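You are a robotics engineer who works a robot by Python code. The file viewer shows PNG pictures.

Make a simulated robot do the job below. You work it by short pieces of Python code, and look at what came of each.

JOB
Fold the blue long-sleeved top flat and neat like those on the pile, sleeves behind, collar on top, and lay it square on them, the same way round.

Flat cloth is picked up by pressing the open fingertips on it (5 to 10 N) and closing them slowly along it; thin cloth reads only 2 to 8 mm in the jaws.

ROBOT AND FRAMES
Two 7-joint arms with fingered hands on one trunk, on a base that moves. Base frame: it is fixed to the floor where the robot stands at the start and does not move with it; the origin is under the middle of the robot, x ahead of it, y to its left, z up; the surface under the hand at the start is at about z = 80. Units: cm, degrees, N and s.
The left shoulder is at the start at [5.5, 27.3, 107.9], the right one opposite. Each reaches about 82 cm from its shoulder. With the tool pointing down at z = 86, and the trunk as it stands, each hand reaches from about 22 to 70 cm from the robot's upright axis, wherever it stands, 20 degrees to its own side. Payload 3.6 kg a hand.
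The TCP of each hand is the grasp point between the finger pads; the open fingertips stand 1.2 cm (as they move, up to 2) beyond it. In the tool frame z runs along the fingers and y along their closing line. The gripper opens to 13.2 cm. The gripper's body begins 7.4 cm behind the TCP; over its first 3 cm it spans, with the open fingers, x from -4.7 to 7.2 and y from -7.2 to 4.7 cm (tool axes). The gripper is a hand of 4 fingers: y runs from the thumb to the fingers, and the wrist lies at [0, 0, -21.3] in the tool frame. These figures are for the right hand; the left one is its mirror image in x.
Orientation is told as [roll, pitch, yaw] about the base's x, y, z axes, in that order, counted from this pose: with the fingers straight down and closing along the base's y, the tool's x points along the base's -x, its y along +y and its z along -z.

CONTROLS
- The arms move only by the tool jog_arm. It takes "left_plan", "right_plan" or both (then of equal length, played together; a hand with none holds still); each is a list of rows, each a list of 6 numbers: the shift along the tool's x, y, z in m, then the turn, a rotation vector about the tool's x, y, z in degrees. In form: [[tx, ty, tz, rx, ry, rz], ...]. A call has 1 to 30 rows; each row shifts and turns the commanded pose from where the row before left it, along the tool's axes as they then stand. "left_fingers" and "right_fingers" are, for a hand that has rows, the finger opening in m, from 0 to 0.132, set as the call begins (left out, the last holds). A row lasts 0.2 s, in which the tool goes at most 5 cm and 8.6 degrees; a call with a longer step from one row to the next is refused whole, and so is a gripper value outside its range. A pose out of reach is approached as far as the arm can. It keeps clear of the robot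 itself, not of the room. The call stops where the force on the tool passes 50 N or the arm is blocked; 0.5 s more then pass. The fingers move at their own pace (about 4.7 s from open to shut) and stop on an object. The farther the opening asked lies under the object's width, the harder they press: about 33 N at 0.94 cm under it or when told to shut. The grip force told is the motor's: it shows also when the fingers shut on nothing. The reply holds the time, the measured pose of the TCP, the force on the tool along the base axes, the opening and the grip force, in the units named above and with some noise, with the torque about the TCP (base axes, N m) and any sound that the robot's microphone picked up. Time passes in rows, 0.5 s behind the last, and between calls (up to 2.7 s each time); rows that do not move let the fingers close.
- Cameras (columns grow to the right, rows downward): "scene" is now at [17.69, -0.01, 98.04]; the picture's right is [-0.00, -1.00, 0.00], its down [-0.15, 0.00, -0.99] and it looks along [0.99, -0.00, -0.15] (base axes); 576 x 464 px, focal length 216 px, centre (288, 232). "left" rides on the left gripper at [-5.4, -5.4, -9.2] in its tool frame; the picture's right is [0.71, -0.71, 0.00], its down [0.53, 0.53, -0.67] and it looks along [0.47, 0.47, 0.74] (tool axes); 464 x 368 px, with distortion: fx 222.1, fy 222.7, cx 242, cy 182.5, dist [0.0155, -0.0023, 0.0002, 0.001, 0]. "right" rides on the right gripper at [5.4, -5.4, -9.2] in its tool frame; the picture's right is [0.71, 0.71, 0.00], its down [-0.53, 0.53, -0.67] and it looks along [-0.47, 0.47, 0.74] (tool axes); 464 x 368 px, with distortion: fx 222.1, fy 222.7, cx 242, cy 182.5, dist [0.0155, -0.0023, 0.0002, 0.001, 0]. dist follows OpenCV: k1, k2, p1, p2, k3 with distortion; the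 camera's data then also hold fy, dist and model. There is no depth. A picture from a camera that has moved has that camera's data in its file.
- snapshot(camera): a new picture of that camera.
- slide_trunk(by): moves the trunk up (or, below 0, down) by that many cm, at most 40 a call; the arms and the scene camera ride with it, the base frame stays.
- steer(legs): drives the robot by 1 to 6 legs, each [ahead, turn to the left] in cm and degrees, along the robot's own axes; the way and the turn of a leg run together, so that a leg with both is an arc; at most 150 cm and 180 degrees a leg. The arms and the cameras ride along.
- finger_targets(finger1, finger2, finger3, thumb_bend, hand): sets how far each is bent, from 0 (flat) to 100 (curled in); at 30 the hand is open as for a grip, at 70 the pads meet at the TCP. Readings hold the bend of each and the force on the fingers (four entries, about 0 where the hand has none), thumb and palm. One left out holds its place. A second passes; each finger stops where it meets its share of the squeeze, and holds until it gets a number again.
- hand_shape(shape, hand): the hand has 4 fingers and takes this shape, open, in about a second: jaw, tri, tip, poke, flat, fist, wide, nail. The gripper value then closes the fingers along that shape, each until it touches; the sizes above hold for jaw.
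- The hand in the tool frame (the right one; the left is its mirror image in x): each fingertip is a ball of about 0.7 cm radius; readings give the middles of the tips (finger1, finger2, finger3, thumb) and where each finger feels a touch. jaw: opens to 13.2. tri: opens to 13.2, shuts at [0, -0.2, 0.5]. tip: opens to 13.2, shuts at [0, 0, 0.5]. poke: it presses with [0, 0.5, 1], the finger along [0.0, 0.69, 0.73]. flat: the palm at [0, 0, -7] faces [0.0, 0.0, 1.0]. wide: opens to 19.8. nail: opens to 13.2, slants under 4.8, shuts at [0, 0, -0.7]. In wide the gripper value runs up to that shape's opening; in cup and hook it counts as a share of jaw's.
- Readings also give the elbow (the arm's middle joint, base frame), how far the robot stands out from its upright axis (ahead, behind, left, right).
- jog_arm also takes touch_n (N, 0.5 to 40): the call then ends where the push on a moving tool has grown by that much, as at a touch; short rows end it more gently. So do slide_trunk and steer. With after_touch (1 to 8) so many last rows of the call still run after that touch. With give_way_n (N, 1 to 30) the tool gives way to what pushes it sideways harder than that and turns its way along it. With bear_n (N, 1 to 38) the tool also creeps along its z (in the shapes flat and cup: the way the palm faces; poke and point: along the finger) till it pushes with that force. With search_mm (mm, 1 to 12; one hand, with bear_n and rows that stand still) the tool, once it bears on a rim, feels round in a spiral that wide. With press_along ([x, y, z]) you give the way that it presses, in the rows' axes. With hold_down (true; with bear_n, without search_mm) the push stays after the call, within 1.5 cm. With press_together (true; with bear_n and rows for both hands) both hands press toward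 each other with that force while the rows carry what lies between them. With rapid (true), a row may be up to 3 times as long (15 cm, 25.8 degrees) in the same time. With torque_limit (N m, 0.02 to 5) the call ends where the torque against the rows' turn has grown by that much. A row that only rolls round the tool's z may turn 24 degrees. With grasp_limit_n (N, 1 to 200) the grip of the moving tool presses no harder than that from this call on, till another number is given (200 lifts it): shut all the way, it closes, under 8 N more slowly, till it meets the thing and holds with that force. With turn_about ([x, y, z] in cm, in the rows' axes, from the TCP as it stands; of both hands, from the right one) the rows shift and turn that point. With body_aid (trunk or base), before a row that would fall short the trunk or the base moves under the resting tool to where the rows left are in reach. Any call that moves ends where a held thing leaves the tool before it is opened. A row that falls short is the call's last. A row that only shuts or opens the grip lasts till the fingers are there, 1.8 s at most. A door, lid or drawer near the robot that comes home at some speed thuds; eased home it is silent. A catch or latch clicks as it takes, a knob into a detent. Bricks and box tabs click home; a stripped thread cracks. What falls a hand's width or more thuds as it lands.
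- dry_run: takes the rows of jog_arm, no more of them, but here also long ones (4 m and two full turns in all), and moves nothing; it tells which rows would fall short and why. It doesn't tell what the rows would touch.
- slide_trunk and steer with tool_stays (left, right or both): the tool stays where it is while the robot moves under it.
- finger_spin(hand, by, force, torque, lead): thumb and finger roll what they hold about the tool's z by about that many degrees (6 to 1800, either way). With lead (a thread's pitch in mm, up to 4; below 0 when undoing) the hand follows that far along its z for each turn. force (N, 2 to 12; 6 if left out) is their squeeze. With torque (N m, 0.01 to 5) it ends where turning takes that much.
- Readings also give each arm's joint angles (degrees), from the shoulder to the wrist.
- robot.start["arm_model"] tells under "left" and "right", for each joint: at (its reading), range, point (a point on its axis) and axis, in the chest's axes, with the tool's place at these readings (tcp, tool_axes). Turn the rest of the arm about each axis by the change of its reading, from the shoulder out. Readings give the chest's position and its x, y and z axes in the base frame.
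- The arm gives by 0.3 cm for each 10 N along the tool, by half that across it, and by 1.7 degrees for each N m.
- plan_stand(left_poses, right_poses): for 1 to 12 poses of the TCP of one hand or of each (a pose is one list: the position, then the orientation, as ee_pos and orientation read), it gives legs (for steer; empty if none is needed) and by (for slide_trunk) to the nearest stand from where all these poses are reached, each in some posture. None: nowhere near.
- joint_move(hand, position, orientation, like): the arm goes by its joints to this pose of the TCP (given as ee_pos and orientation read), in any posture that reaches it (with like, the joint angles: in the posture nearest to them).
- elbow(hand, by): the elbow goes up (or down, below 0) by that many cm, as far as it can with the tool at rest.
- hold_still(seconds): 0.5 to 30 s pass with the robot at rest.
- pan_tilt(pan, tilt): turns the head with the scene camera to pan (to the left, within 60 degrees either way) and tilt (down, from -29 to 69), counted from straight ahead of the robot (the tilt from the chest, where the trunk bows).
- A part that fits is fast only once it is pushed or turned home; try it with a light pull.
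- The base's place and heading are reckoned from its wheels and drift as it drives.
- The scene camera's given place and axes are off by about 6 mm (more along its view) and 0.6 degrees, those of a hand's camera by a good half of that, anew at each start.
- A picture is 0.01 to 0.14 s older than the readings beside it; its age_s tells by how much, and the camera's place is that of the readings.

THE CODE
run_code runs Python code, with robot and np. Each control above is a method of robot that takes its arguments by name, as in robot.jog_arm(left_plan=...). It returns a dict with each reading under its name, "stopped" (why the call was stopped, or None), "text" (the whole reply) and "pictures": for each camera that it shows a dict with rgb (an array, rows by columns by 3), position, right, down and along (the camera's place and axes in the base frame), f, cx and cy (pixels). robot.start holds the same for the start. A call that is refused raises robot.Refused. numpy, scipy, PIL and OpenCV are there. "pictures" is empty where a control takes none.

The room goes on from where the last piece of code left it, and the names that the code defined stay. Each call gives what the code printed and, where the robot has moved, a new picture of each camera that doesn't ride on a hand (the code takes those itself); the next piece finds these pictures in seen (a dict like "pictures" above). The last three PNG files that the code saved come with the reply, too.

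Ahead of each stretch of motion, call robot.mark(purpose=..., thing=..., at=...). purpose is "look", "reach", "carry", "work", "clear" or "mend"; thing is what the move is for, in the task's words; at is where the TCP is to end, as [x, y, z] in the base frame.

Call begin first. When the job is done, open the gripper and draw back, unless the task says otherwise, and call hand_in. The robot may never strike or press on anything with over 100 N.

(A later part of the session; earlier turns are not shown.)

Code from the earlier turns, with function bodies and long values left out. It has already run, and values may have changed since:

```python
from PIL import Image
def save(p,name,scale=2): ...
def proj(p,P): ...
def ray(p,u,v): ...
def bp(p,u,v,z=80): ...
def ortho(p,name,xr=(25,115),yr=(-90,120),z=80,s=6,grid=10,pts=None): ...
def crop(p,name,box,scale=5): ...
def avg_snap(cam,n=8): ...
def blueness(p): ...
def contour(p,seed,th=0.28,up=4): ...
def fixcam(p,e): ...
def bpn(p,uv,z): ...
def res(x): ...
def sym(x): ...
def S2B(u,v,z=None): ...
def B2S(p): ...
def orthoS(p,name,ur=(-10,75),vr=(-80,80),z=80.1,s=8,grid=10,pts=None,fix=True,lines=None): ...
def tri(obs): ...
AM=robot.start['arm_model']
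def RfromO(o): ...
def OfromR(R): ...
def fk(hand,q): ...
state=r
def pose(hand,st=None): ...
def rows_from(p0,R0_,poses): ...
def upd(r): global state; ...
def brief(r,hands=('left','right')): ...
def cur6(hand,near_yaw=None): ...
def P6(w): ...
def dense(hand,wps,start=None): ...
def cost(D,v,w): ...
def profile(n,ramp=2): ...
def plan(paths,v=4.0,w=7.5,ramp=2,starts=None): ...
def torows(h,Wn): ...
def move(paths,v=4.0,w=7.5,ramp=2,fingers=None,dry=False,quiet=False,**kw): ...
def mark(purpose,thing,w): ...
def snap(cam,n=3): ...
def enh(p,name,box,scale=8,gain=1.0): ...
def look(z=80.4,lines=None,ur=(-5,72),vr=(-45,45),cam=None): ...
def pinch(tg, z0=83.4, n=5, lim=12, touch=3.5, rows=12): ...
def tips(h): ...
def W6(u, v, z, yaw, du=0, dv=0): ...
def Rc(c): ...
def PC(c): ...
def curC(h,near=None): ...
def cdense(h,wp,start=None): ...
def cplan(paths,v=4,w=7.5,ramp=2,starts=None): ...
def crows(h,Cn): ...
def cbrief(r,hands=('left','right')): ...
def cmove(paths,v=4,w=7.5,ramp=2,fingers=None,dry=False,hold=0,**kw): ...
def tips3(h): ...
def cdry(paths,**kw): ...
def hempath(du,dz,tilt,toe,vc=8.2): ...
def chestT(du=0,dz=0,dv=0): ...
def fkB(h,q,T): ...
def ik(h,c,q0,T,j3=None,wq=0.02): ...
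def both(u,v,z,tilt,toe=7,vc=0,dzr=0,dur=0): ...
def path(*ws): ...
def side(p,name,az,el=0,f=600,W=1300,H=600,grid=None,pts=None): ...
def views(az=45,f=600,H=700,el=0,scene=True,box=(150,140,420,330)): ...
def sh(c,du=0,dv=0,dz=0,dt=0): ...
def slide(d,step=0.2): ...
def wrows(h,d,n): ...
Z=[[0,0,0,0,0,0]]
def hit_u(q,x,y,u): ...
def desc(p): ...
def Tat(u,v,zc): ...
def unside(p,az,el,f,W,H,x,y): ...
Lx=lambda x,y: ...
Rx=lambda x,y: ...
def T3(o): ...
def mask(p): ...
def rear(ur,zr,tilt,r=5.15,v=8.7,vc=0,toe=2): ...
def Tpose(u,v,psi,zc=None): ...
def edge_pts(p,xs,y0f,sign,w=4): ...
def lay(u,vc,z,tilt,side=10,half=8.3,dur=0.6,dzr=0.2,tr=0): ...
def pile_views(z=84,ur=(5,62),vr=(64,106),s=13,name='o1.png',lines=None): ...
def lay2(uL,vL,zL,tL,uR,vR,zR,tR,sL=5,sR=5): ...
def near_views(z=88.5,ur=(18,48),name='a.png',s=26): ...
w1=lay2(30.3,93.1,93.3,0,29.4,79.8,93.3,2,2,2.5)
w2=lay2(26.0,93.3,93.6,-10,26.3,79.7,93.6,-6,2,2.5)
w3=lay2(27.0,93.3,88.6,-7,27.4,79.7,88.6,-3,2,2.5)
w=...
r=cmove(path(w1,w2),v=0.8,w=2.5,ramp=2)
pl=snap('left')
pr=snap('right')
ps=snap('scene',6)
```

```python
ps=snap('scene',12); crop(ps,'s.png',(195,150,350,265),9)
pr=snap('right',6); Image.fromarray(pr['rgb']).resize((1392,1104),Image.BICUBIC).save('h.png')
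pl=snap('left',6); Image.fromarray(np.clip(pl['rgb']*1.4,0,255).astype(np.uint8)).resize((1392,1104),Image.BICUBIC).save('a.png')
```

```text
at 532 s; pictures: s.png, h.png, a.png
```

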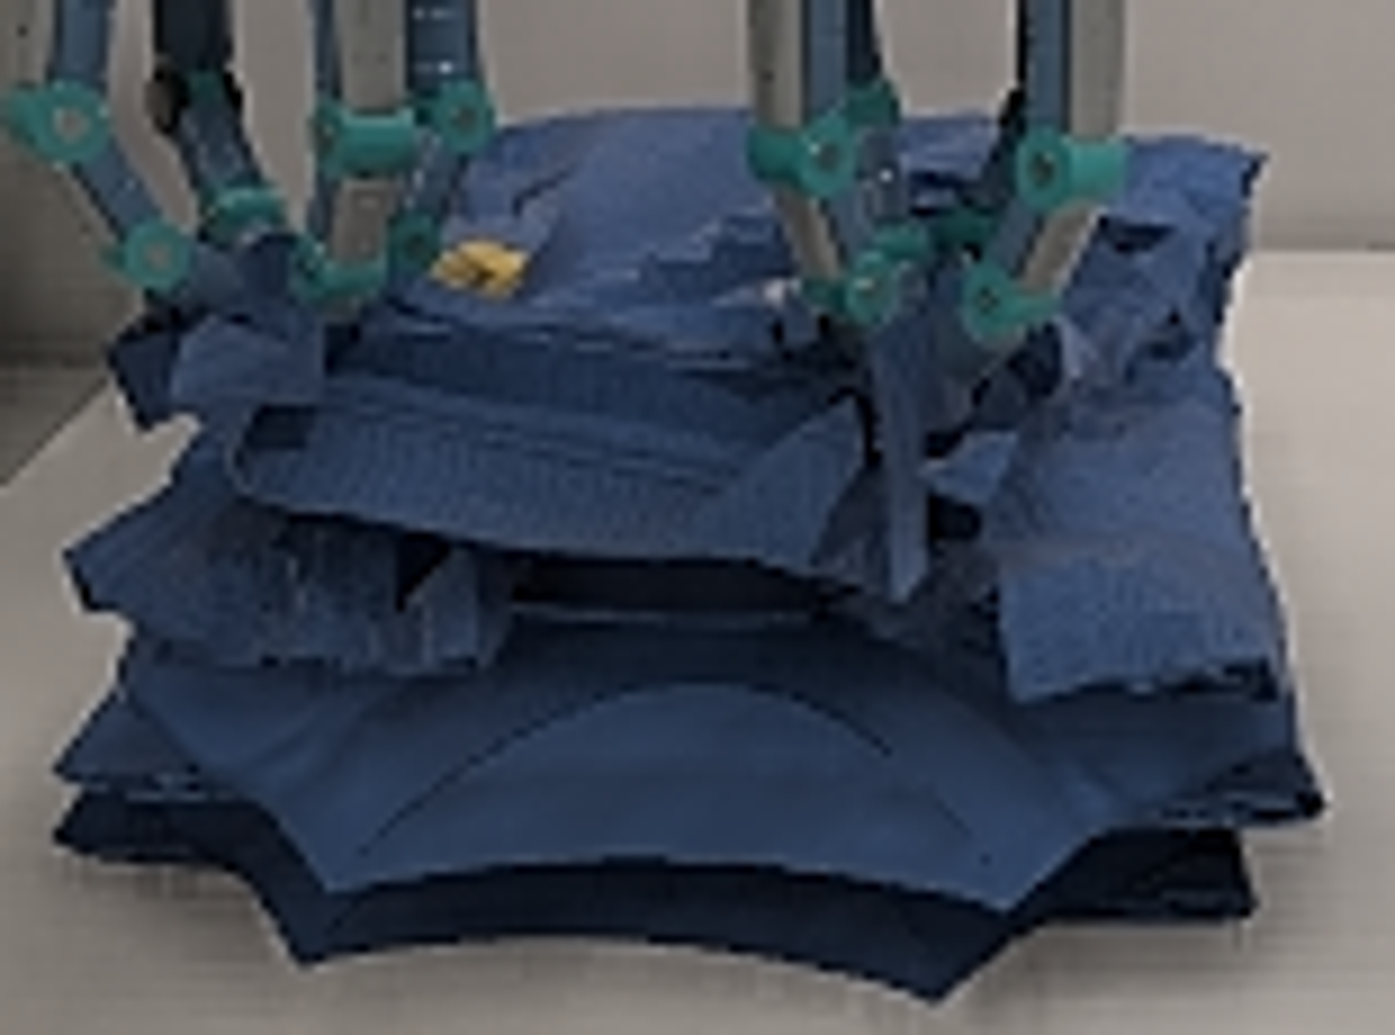

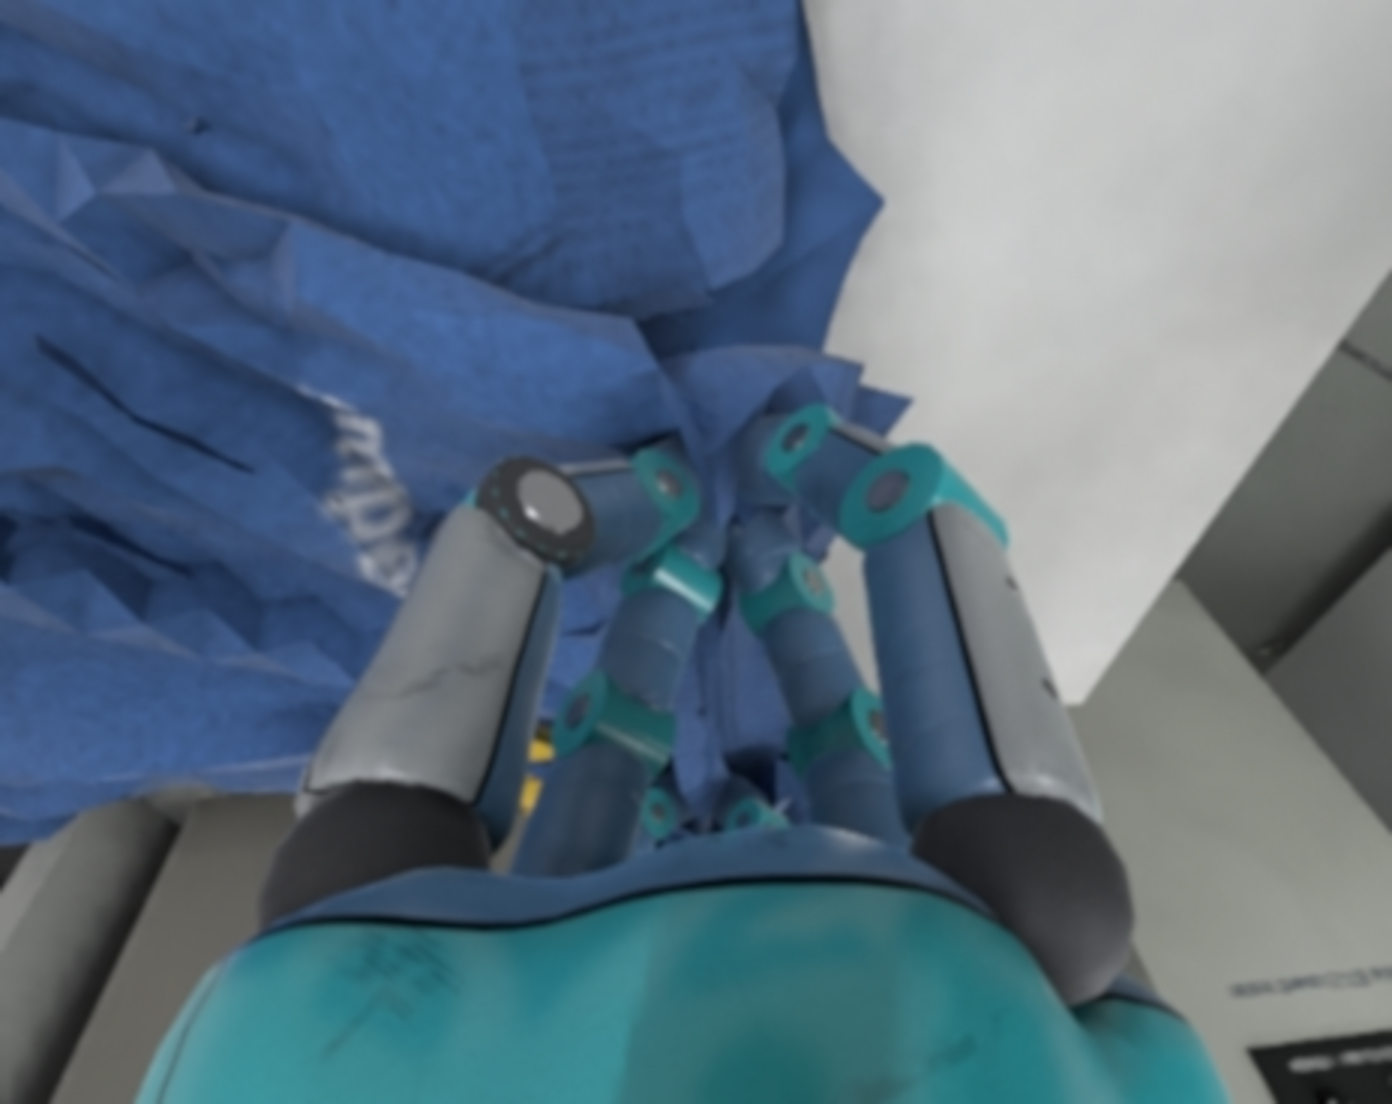

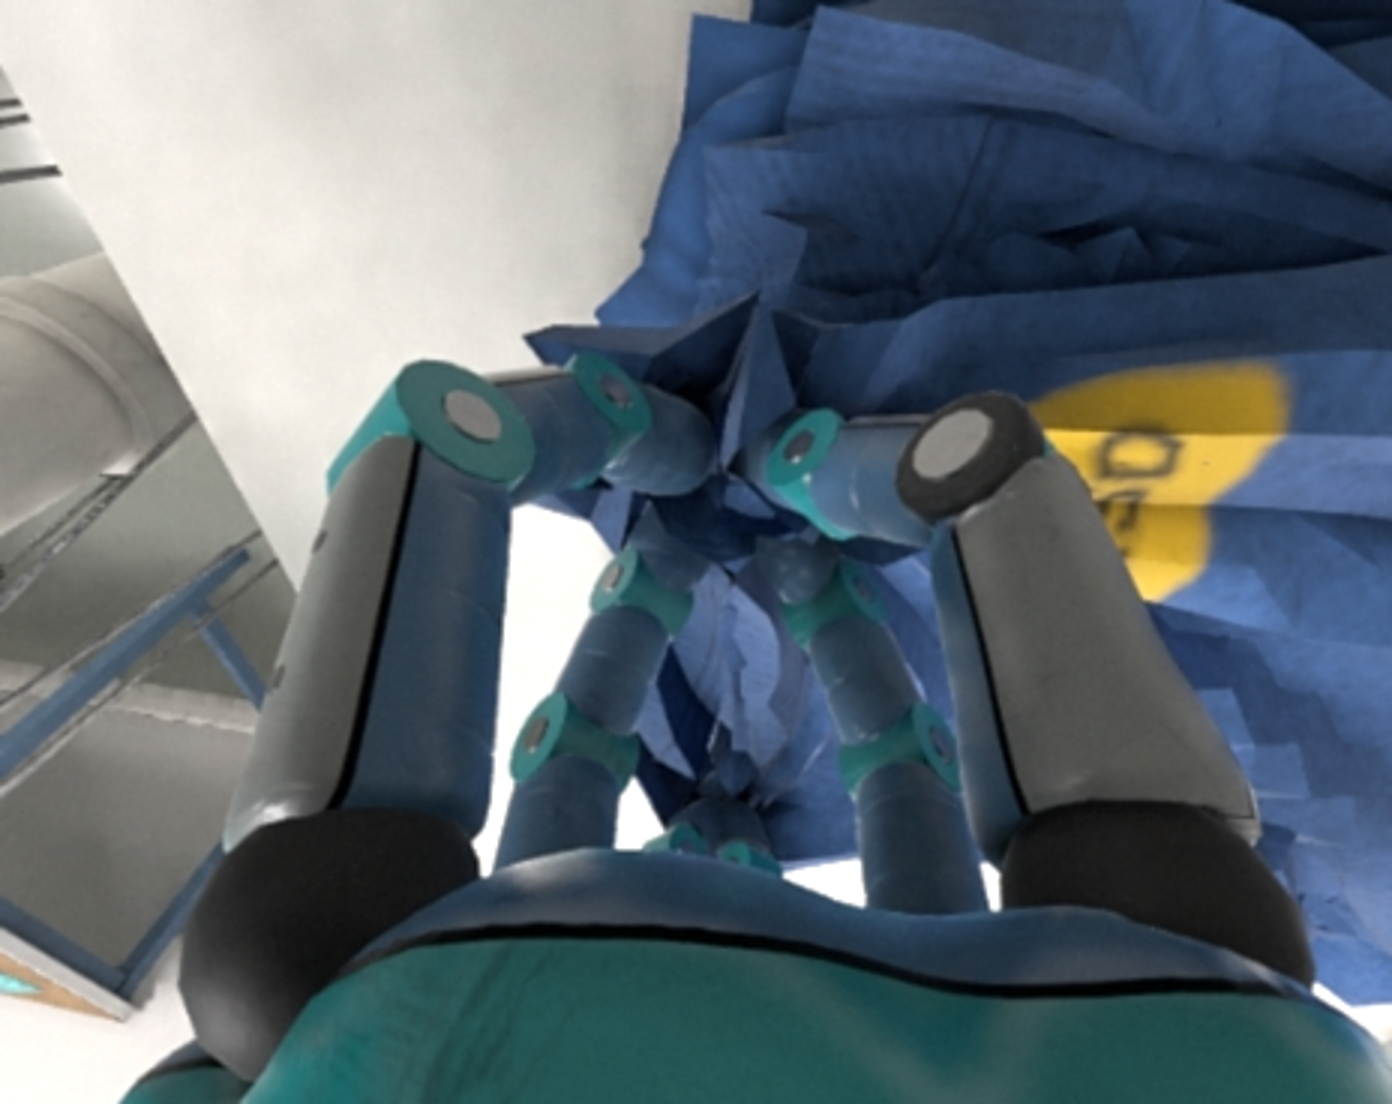

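```python
w3=lay2(26.8,93.3,89.2,-6,27.3,79.8,89.2,-3,2,2.5)
mark('mend','blue top: lay the collar down in line with the pile',w3['left'])
r=cmove(path(w3),v=0.7,w=2.5,ramp=2)
pl=snap('left'); pr=snap('right')
Image.fromarray(np.hstack([pl['rgb'],pr['rgb']])).resize((1856,736),Image.BICUBIC).save('h.png')
ps=snap('scene',8); crop(ps,'s.png',(195,150,350,265),8)
pile_views(z=87.5,ur=(12,52),name='o1.png',s=18);
```

```text
t 534.1 stopped: None axis [-29.   76.8] hd 5.1 chest z 117.02
  left [26.8, 93.3, 89.3, -6.0, 0.0, 1.9, 134.9] F [-0.7, -0.8, 0.1] w 1.23 gf 12.5 ff [0.0, 0.0, 0.0, 0.1, 0.1, 0.0] elb [  2. 103.] 107.41 q [68.6, 6.4, -23.4, 43.8, 35.1, -107.6, -110.0]
  right [27.3, 79.8, 89.2, -3.0, 0.0, 2.3, 44.9] F [-1.0, 1.5, 0.2] w 0.0 gf 12.1 ff [0.1, 0.0, 0.0, 0.0, 0.0, 0.1] elb [ 5. 61.] 109.19 q [74.0, -3.0, -23.9, 35.0, 36.2, -98.5, -94.1]
at 534 s; pictures: scene, h.png, s.png, o1.png
```

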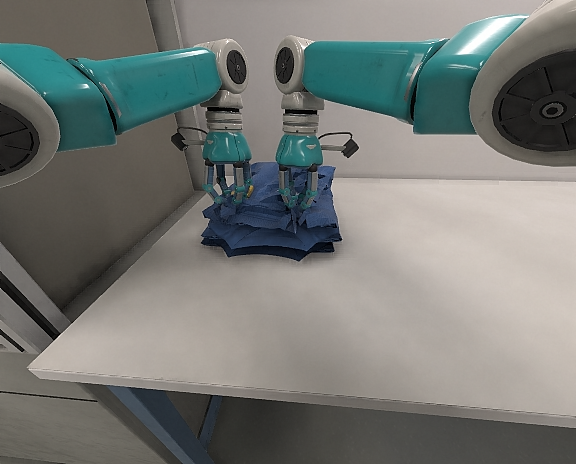

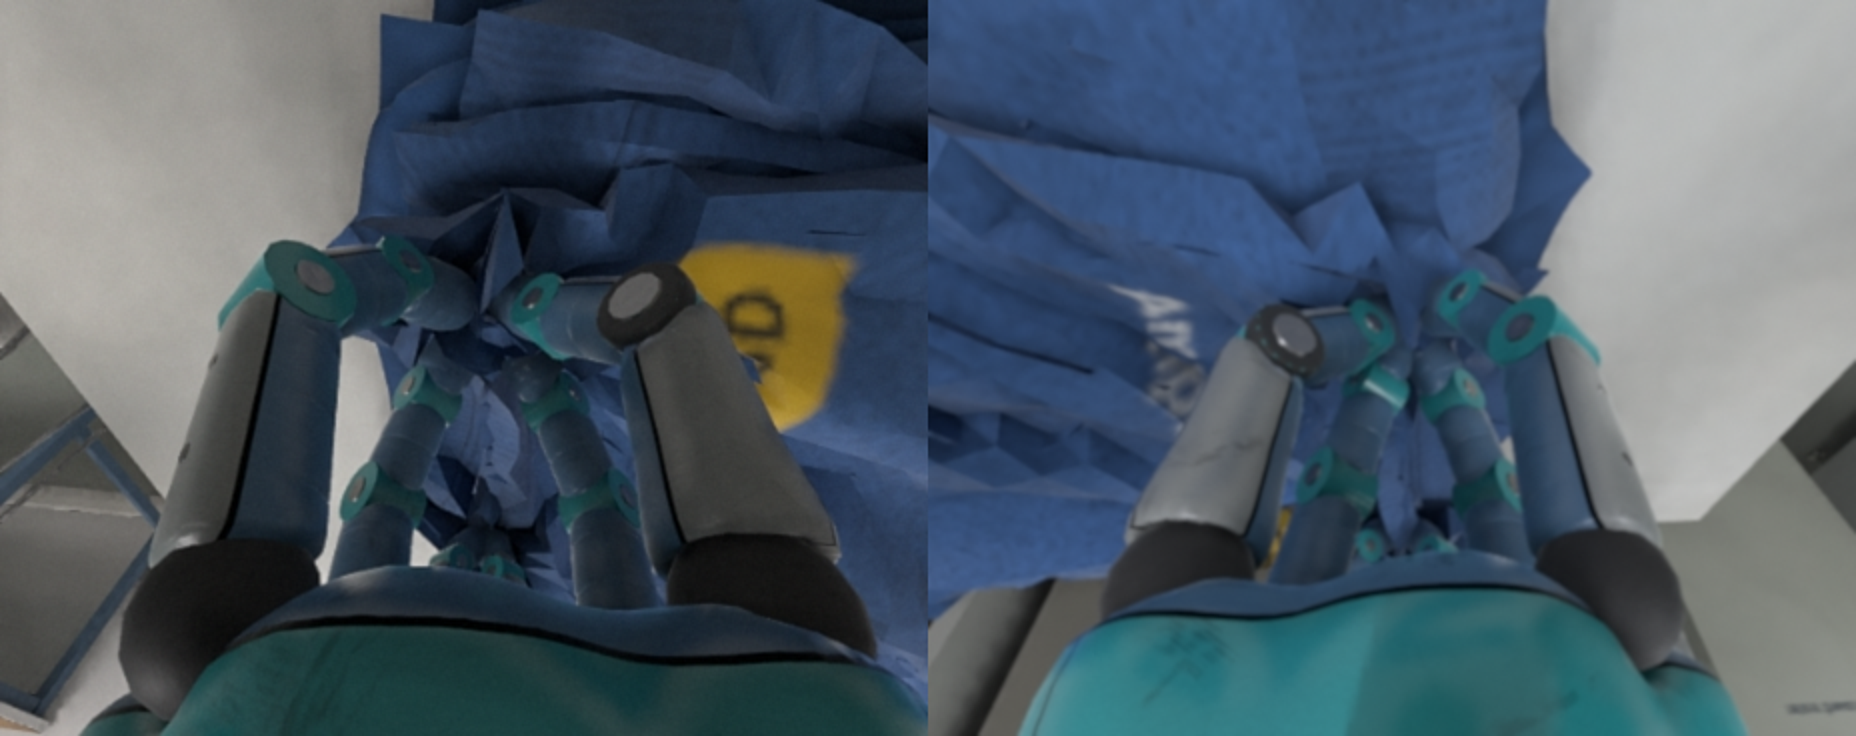

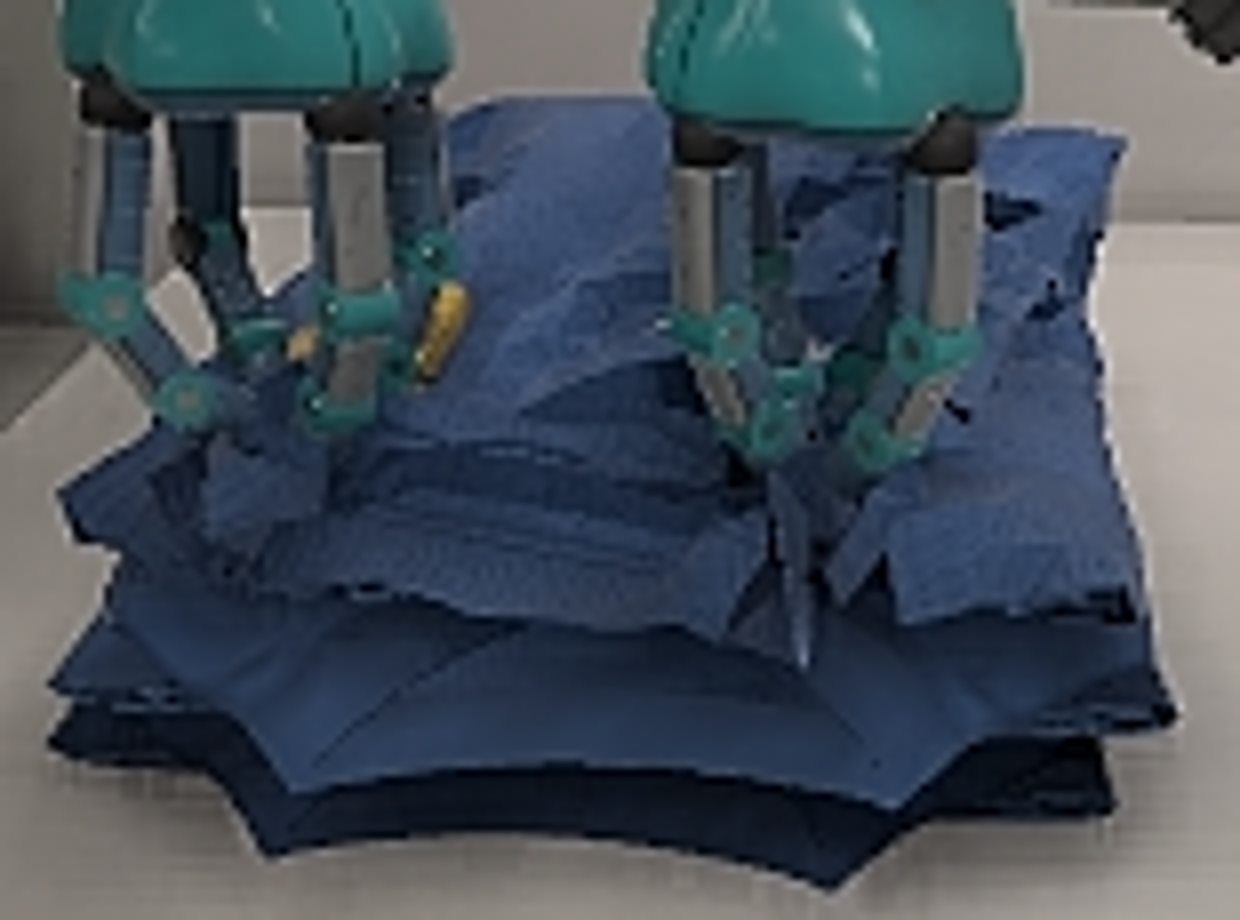

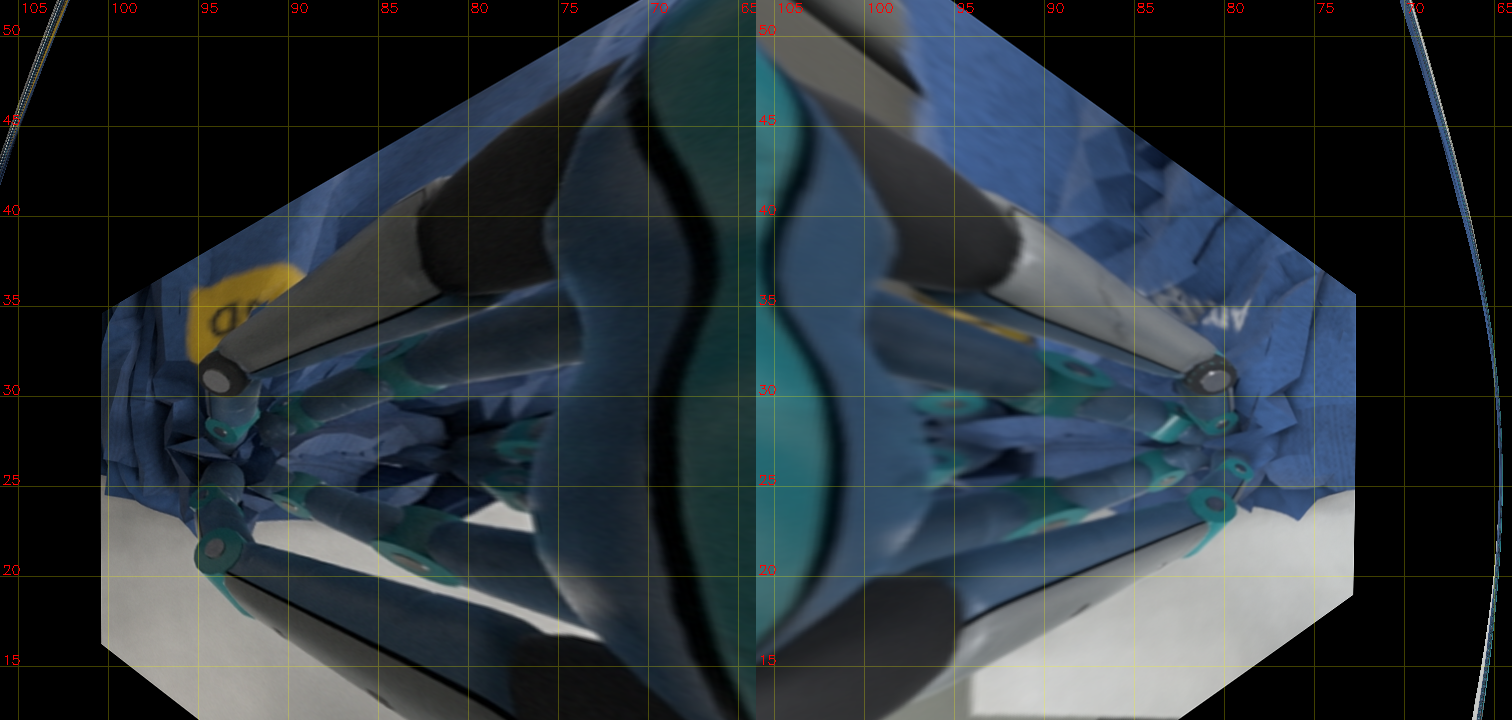

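```python
mark('mend','blue top: spread the pinched folds while letting go',[25.8,93.5,88.0])
r=upd(robot.jog_arm(left_plan=wrows('left',[0,0,-1.1],3),right_plan=wrows('right',[0,0,-1.2],3),touch_n=2.5)); cbrief(r)
r=upd(robot.jog_arm(left_plan=wrows('left',[-1.1,0.3,0],8)+Z*2,right_plan=wrows('right',[-0.4,-0.8,0],8)+Z*2,left_fingers=0.055,right_fingers=0.055,bear_n=2)); cbrief(r)
print(tips3('left'),tips3('right'))
pl=snap('left'); pr=snap('right')
Image.fromarray(np.hstack([pl['rgb'],pr['rgb']])).resize((1856,736),Image.BICUBIC).save('h.png')
ps=snap('scene',8); crop(ps,'s.png',(195,150,350,265),8)
```

```text
t 535.5 stopped: stopped in row 3 (left hand): the force on the tool changed by as much as was asked; the commanded pose now lies on the row's line, as far along as the tool got axis [-29.   76.8] hd 5.1 chest z 117.01
  left [26.8, 93.3, 88.4, -6.0, 0.0, 1.9, 134.8] F [-0.8, -0.7, 2.0] w 1.23 gf 12.2 ff [0.0, 0.0, 0.0, 0.1, 0.0, 0.1] elb [  2. 103.] 107.1 q [68.2, 6.0, -23.7, 42.7, 34.8, -106.3, -110.4]
  right [27.2, 79.7, 88.1, -2.9, 0.0, 2.3, 44.9] F [-0.6, 1.6, 2.1] w 0.0 gf 11.6 ff [0.0, 0.0, 0.1, 0.0, 0.0, 0.0] elb [ 5. 62.] 108.88 q [73.5, -3.4, -24.1, 33.7, 35.9, -96.9, -94.6]
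  >> stopped in row 3 (left hand): the force on the tool changed by as much as was asked; the commanded pose now lies on the row's line, as far along as the tool got
t 538.0 stopped: None axis [-29.   76.8] hd 5.1 chest z 117.01
  left [25.7, 93.7, 87.8, -6.0, 0.0, 1.9, 134.9] F [0.0, 1.1, 1.8] w 3.9 gf 0.7 ff [0.1, 0.0, 0.0, 0.1, 0.0, 0.0] elb [  1. 104.] 105.39 q [64.6, 7.1, -23.9, 49.3, 34.7, -108.6, -108.7]
  right [26.9, 78.9, 87.8, -3.0, 0.0, 2.3, 44.9] F [-0.7, 0.9, 1.3] w 3.55 gf 1.2 ff [0.1, 0.0, 0.0, 0.1, 0.1, 0.0] elb [ 5. 60.] 107.48 q [70.4, -2.0, -24.6, 39.4, 35.6, -99.1, -93.5]
[[24.1 95.3 87.7]
 [24.  92.  87.5]
 [27.5 91.9 87.2]
 [27.3 95.4 87.3]] [[25.5 77.5 87.4]
 [25.3 80.4 87.5]
 [28.3 80.4 87.4]
 [28.6 77.2 87.2]]
at 538 s; pictures: scene, h.png, s.png
```

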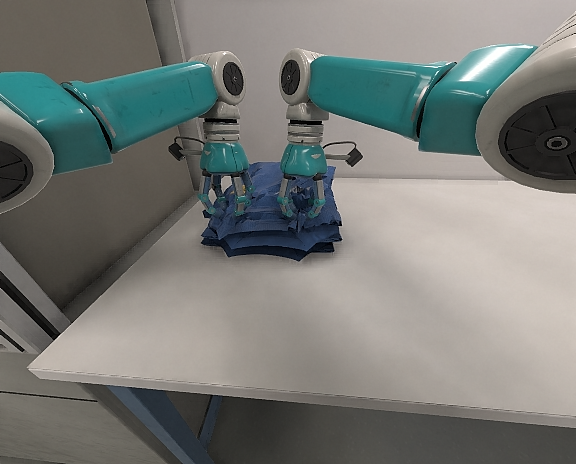

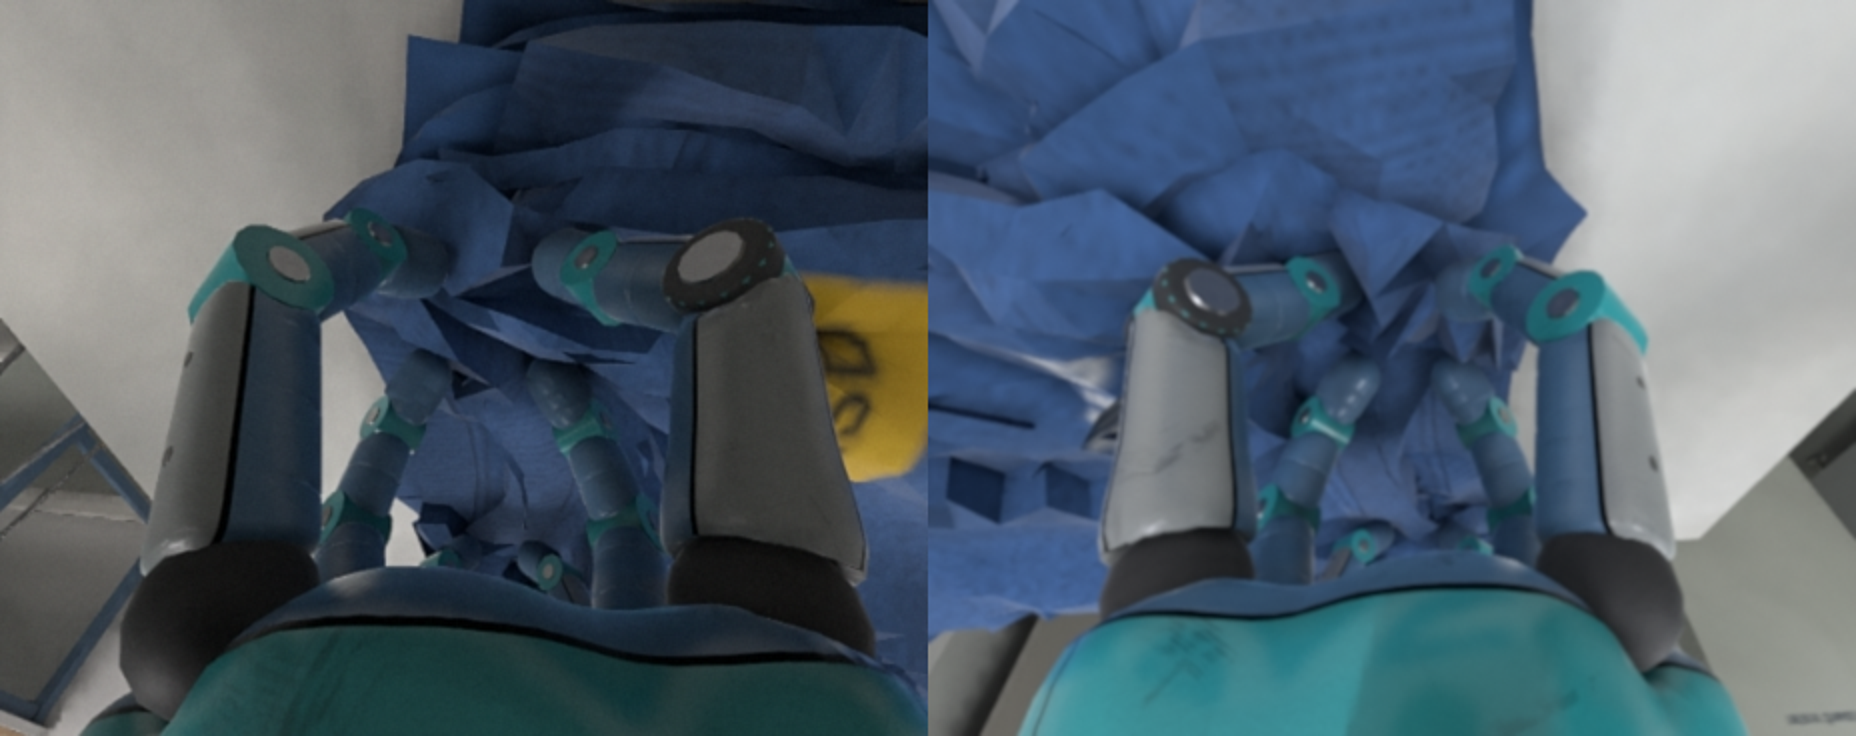

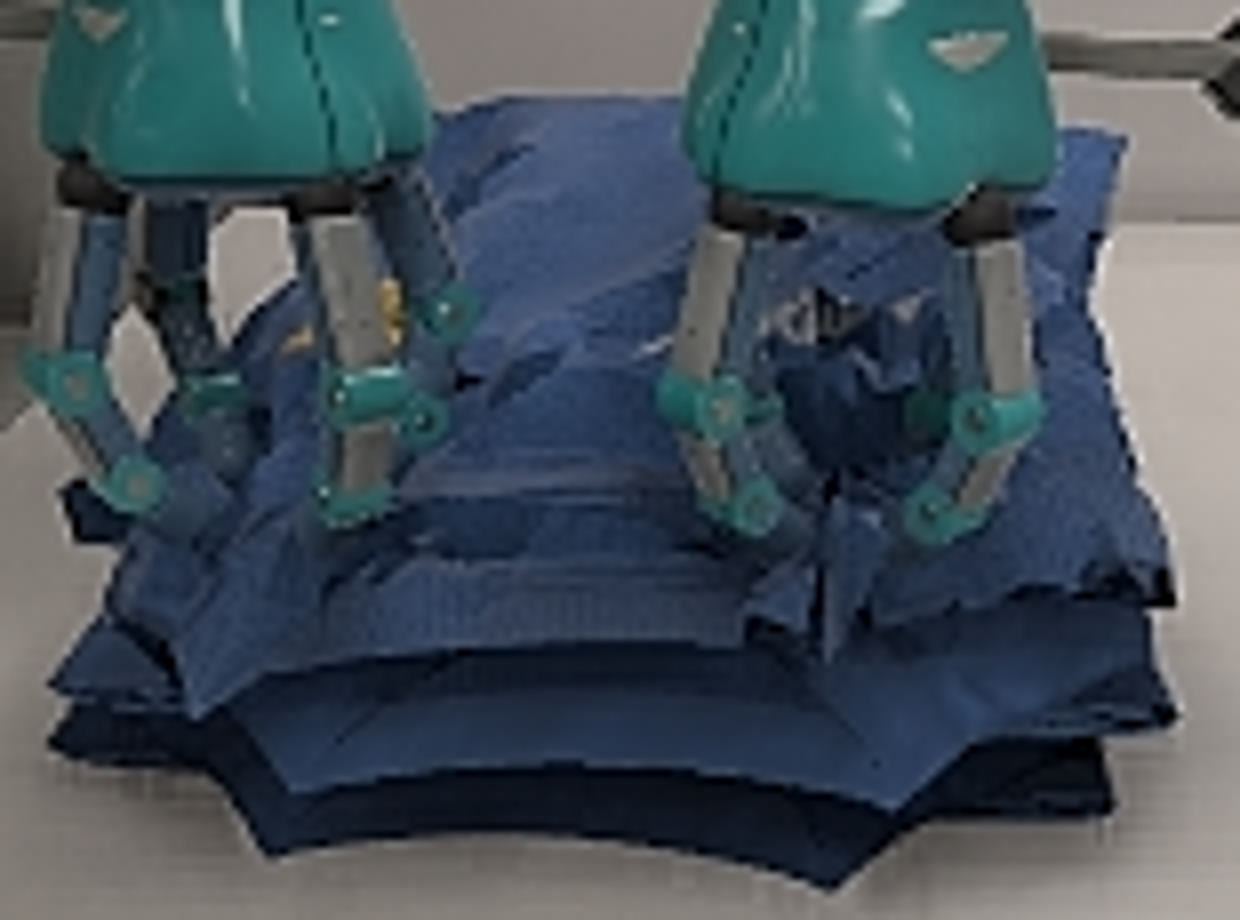

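```python
pl=snap('left',5); pr=snap('right',5)
Image.fromarray(np.hstack([pl['rgb'],pr['rgb']])).resize((1856,736),Image.BICUBIC).save('h.png')
ps=snap('scene',8); crop(ps,'s.png',(195,150,350,265),8)
pile_views(z=88,ur=(12,52),name='o1.png',s=18);
r=robot.snapshot(camera='right'); print({k:v for k,v in r.items() if k not in('pictures','text')}.keys()); print(r.get('text','')[:1500])
```

```text
dict_keys(['stopped', 'taken'])
taken
at 538 s; pictures: h.png, s.png, o1.png
```

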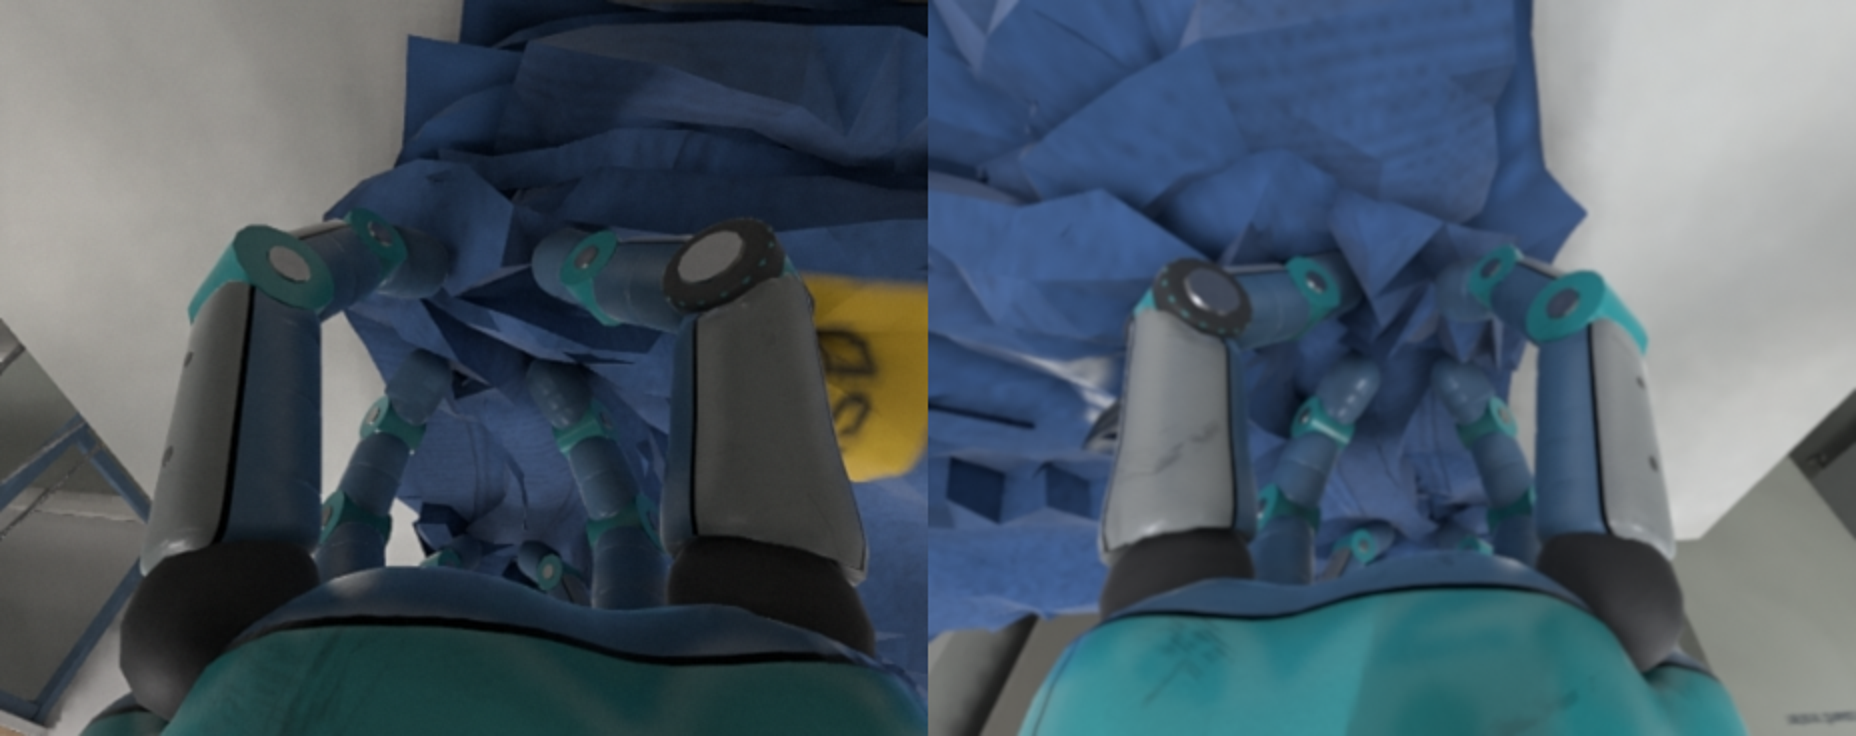

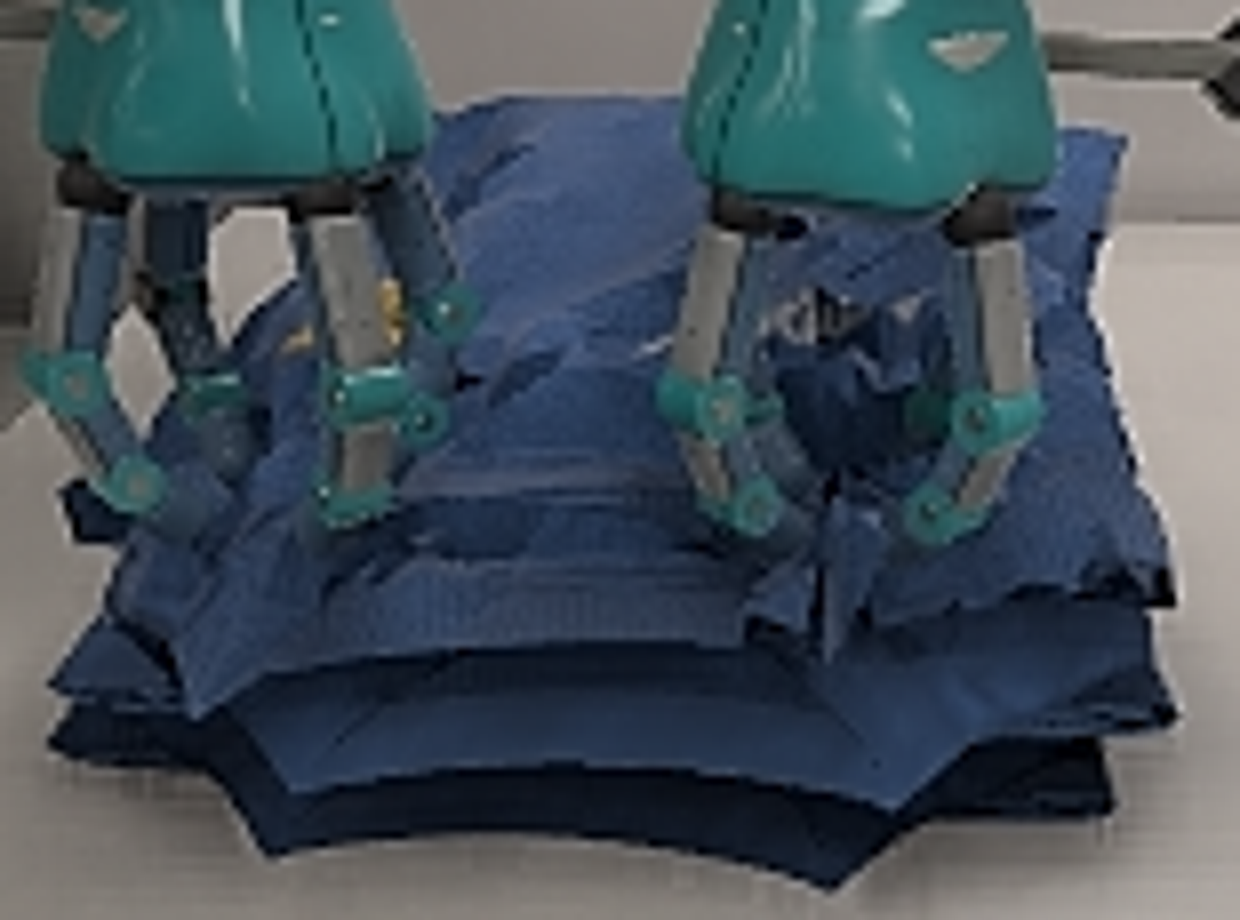

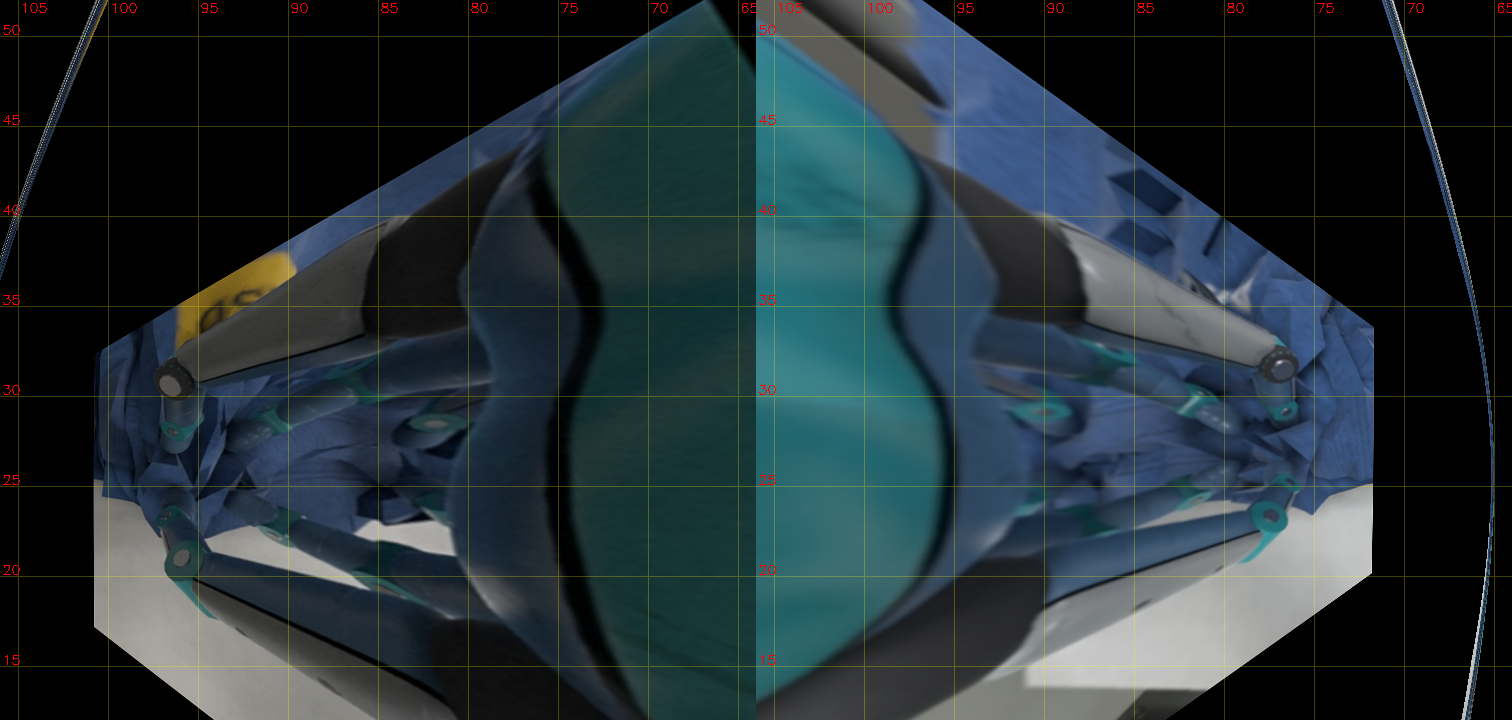

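```python
w1=lay2(25.7,93.7,91.5,-3,26.9,78.9,91.5,-1,2,2.5)
w2=lay2(28,94.0,99,5,28.5,77.0,99,5,2,2.5)
d=cmove(path(w1,w2),v=2,dry=True)
for h in ('left','right'):
    q=np.array(state[h+'_joint angles'])
    for w in (w1,w2):
        o=ik(h,w[h],q,chestT(),q[2]); print(h,[np.round(x,1) for x in o])
if 'every row is in reach' in d['text']:
    mark('clear','blue top',w2['left'])
    r=cmove(path(w1,w2),v=1.6,w=3,ramp=2,fingers={'left':4.6,'right':4.6})
    pl=snap('left'); pr=snap('right')
    Image.fromarray(np.hstack([pl['rgb'],pr['rgb']])).resize((1856,736),Image.BICUBIC).save('h.png')
    ps=snap('scene',8); crop(ps,'s.png',(195,150,350,265),8)
    pile_views(z=88,ur=(14,60),name='o1.png',s=18);
```

```text
8 rows: every row is in reach
left fingertips at the last pose, as now bent (base frame): [[58.9, 95.5, 98.5], [59.1, 92.2, 98.3], [62.6, 92.3, 98.7], [62.2, 95.8, 98.7]]
right fingertips at the last pose, as now bent (base frame): [[60.9, 75.4, 98.3], [60.7, 78.4, 98.4], [63.6, 78.6, 98.7], [64.1, 75.4, 98.5]]
left [array([  64.7,    9.2,  -23.9,   57.1,   35.9, -112.5, -105.6]), np.float64(0.0), array([  1.6, 105.3, 105.6])]
left [array([  70.3,   12.8,  -23.9,   62. ,   38. , -113.8, -103.5]), np.float64(0.0), array([  2.8, 106.3, 109.1])]
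right [array([ 7.080e+01, -1.000e-01, -2.460e+01,  4.650e+01,  3.640e+01,
       -1.037e+02, -9.100e+01]), np.float64(0.0), array([  5.5,  59.6, 107.8])]
right [array([  74. ,    5.2,  -24.6,   56.3,   38.4, -109.7,  -88.6]), np.float64(0.0), array([  6.9,  57.5, 110. ])]
t 540.6 stopped: None axis [-29.   76.8] hd 5.1 chest z 117.0
  left [28.0, 94.0, 98.9, 5.0, 0.0, 1.8, 134.9] F [-0.2, 0.7, -0.6] w 4.58 gf 0.1 ff [0.0, 0.1, 0.0, 0.0, 0.1, 0.1] elb [  3. 108.] 110.79 q [72.8, 17.9, -33.7, 62.7, 49.7, -109.8, -98.5]
  right [28.6, 76.9, 98.9, 4.7, 0.0, 2.5, 44.9] F [-0.3, -0.2, 0.4] w 4.55 gf 0.1 ff [0.1, 0.0, 0.0, 0.0, 0.0, 0.0] elb [ 7. 58.] 109.78 q [73.6, 4.3, -22.4, 56.5, 36.1, -110.8, -89.4]
at 541 s; pictures: scene, h.png, s.png, o1.png
```

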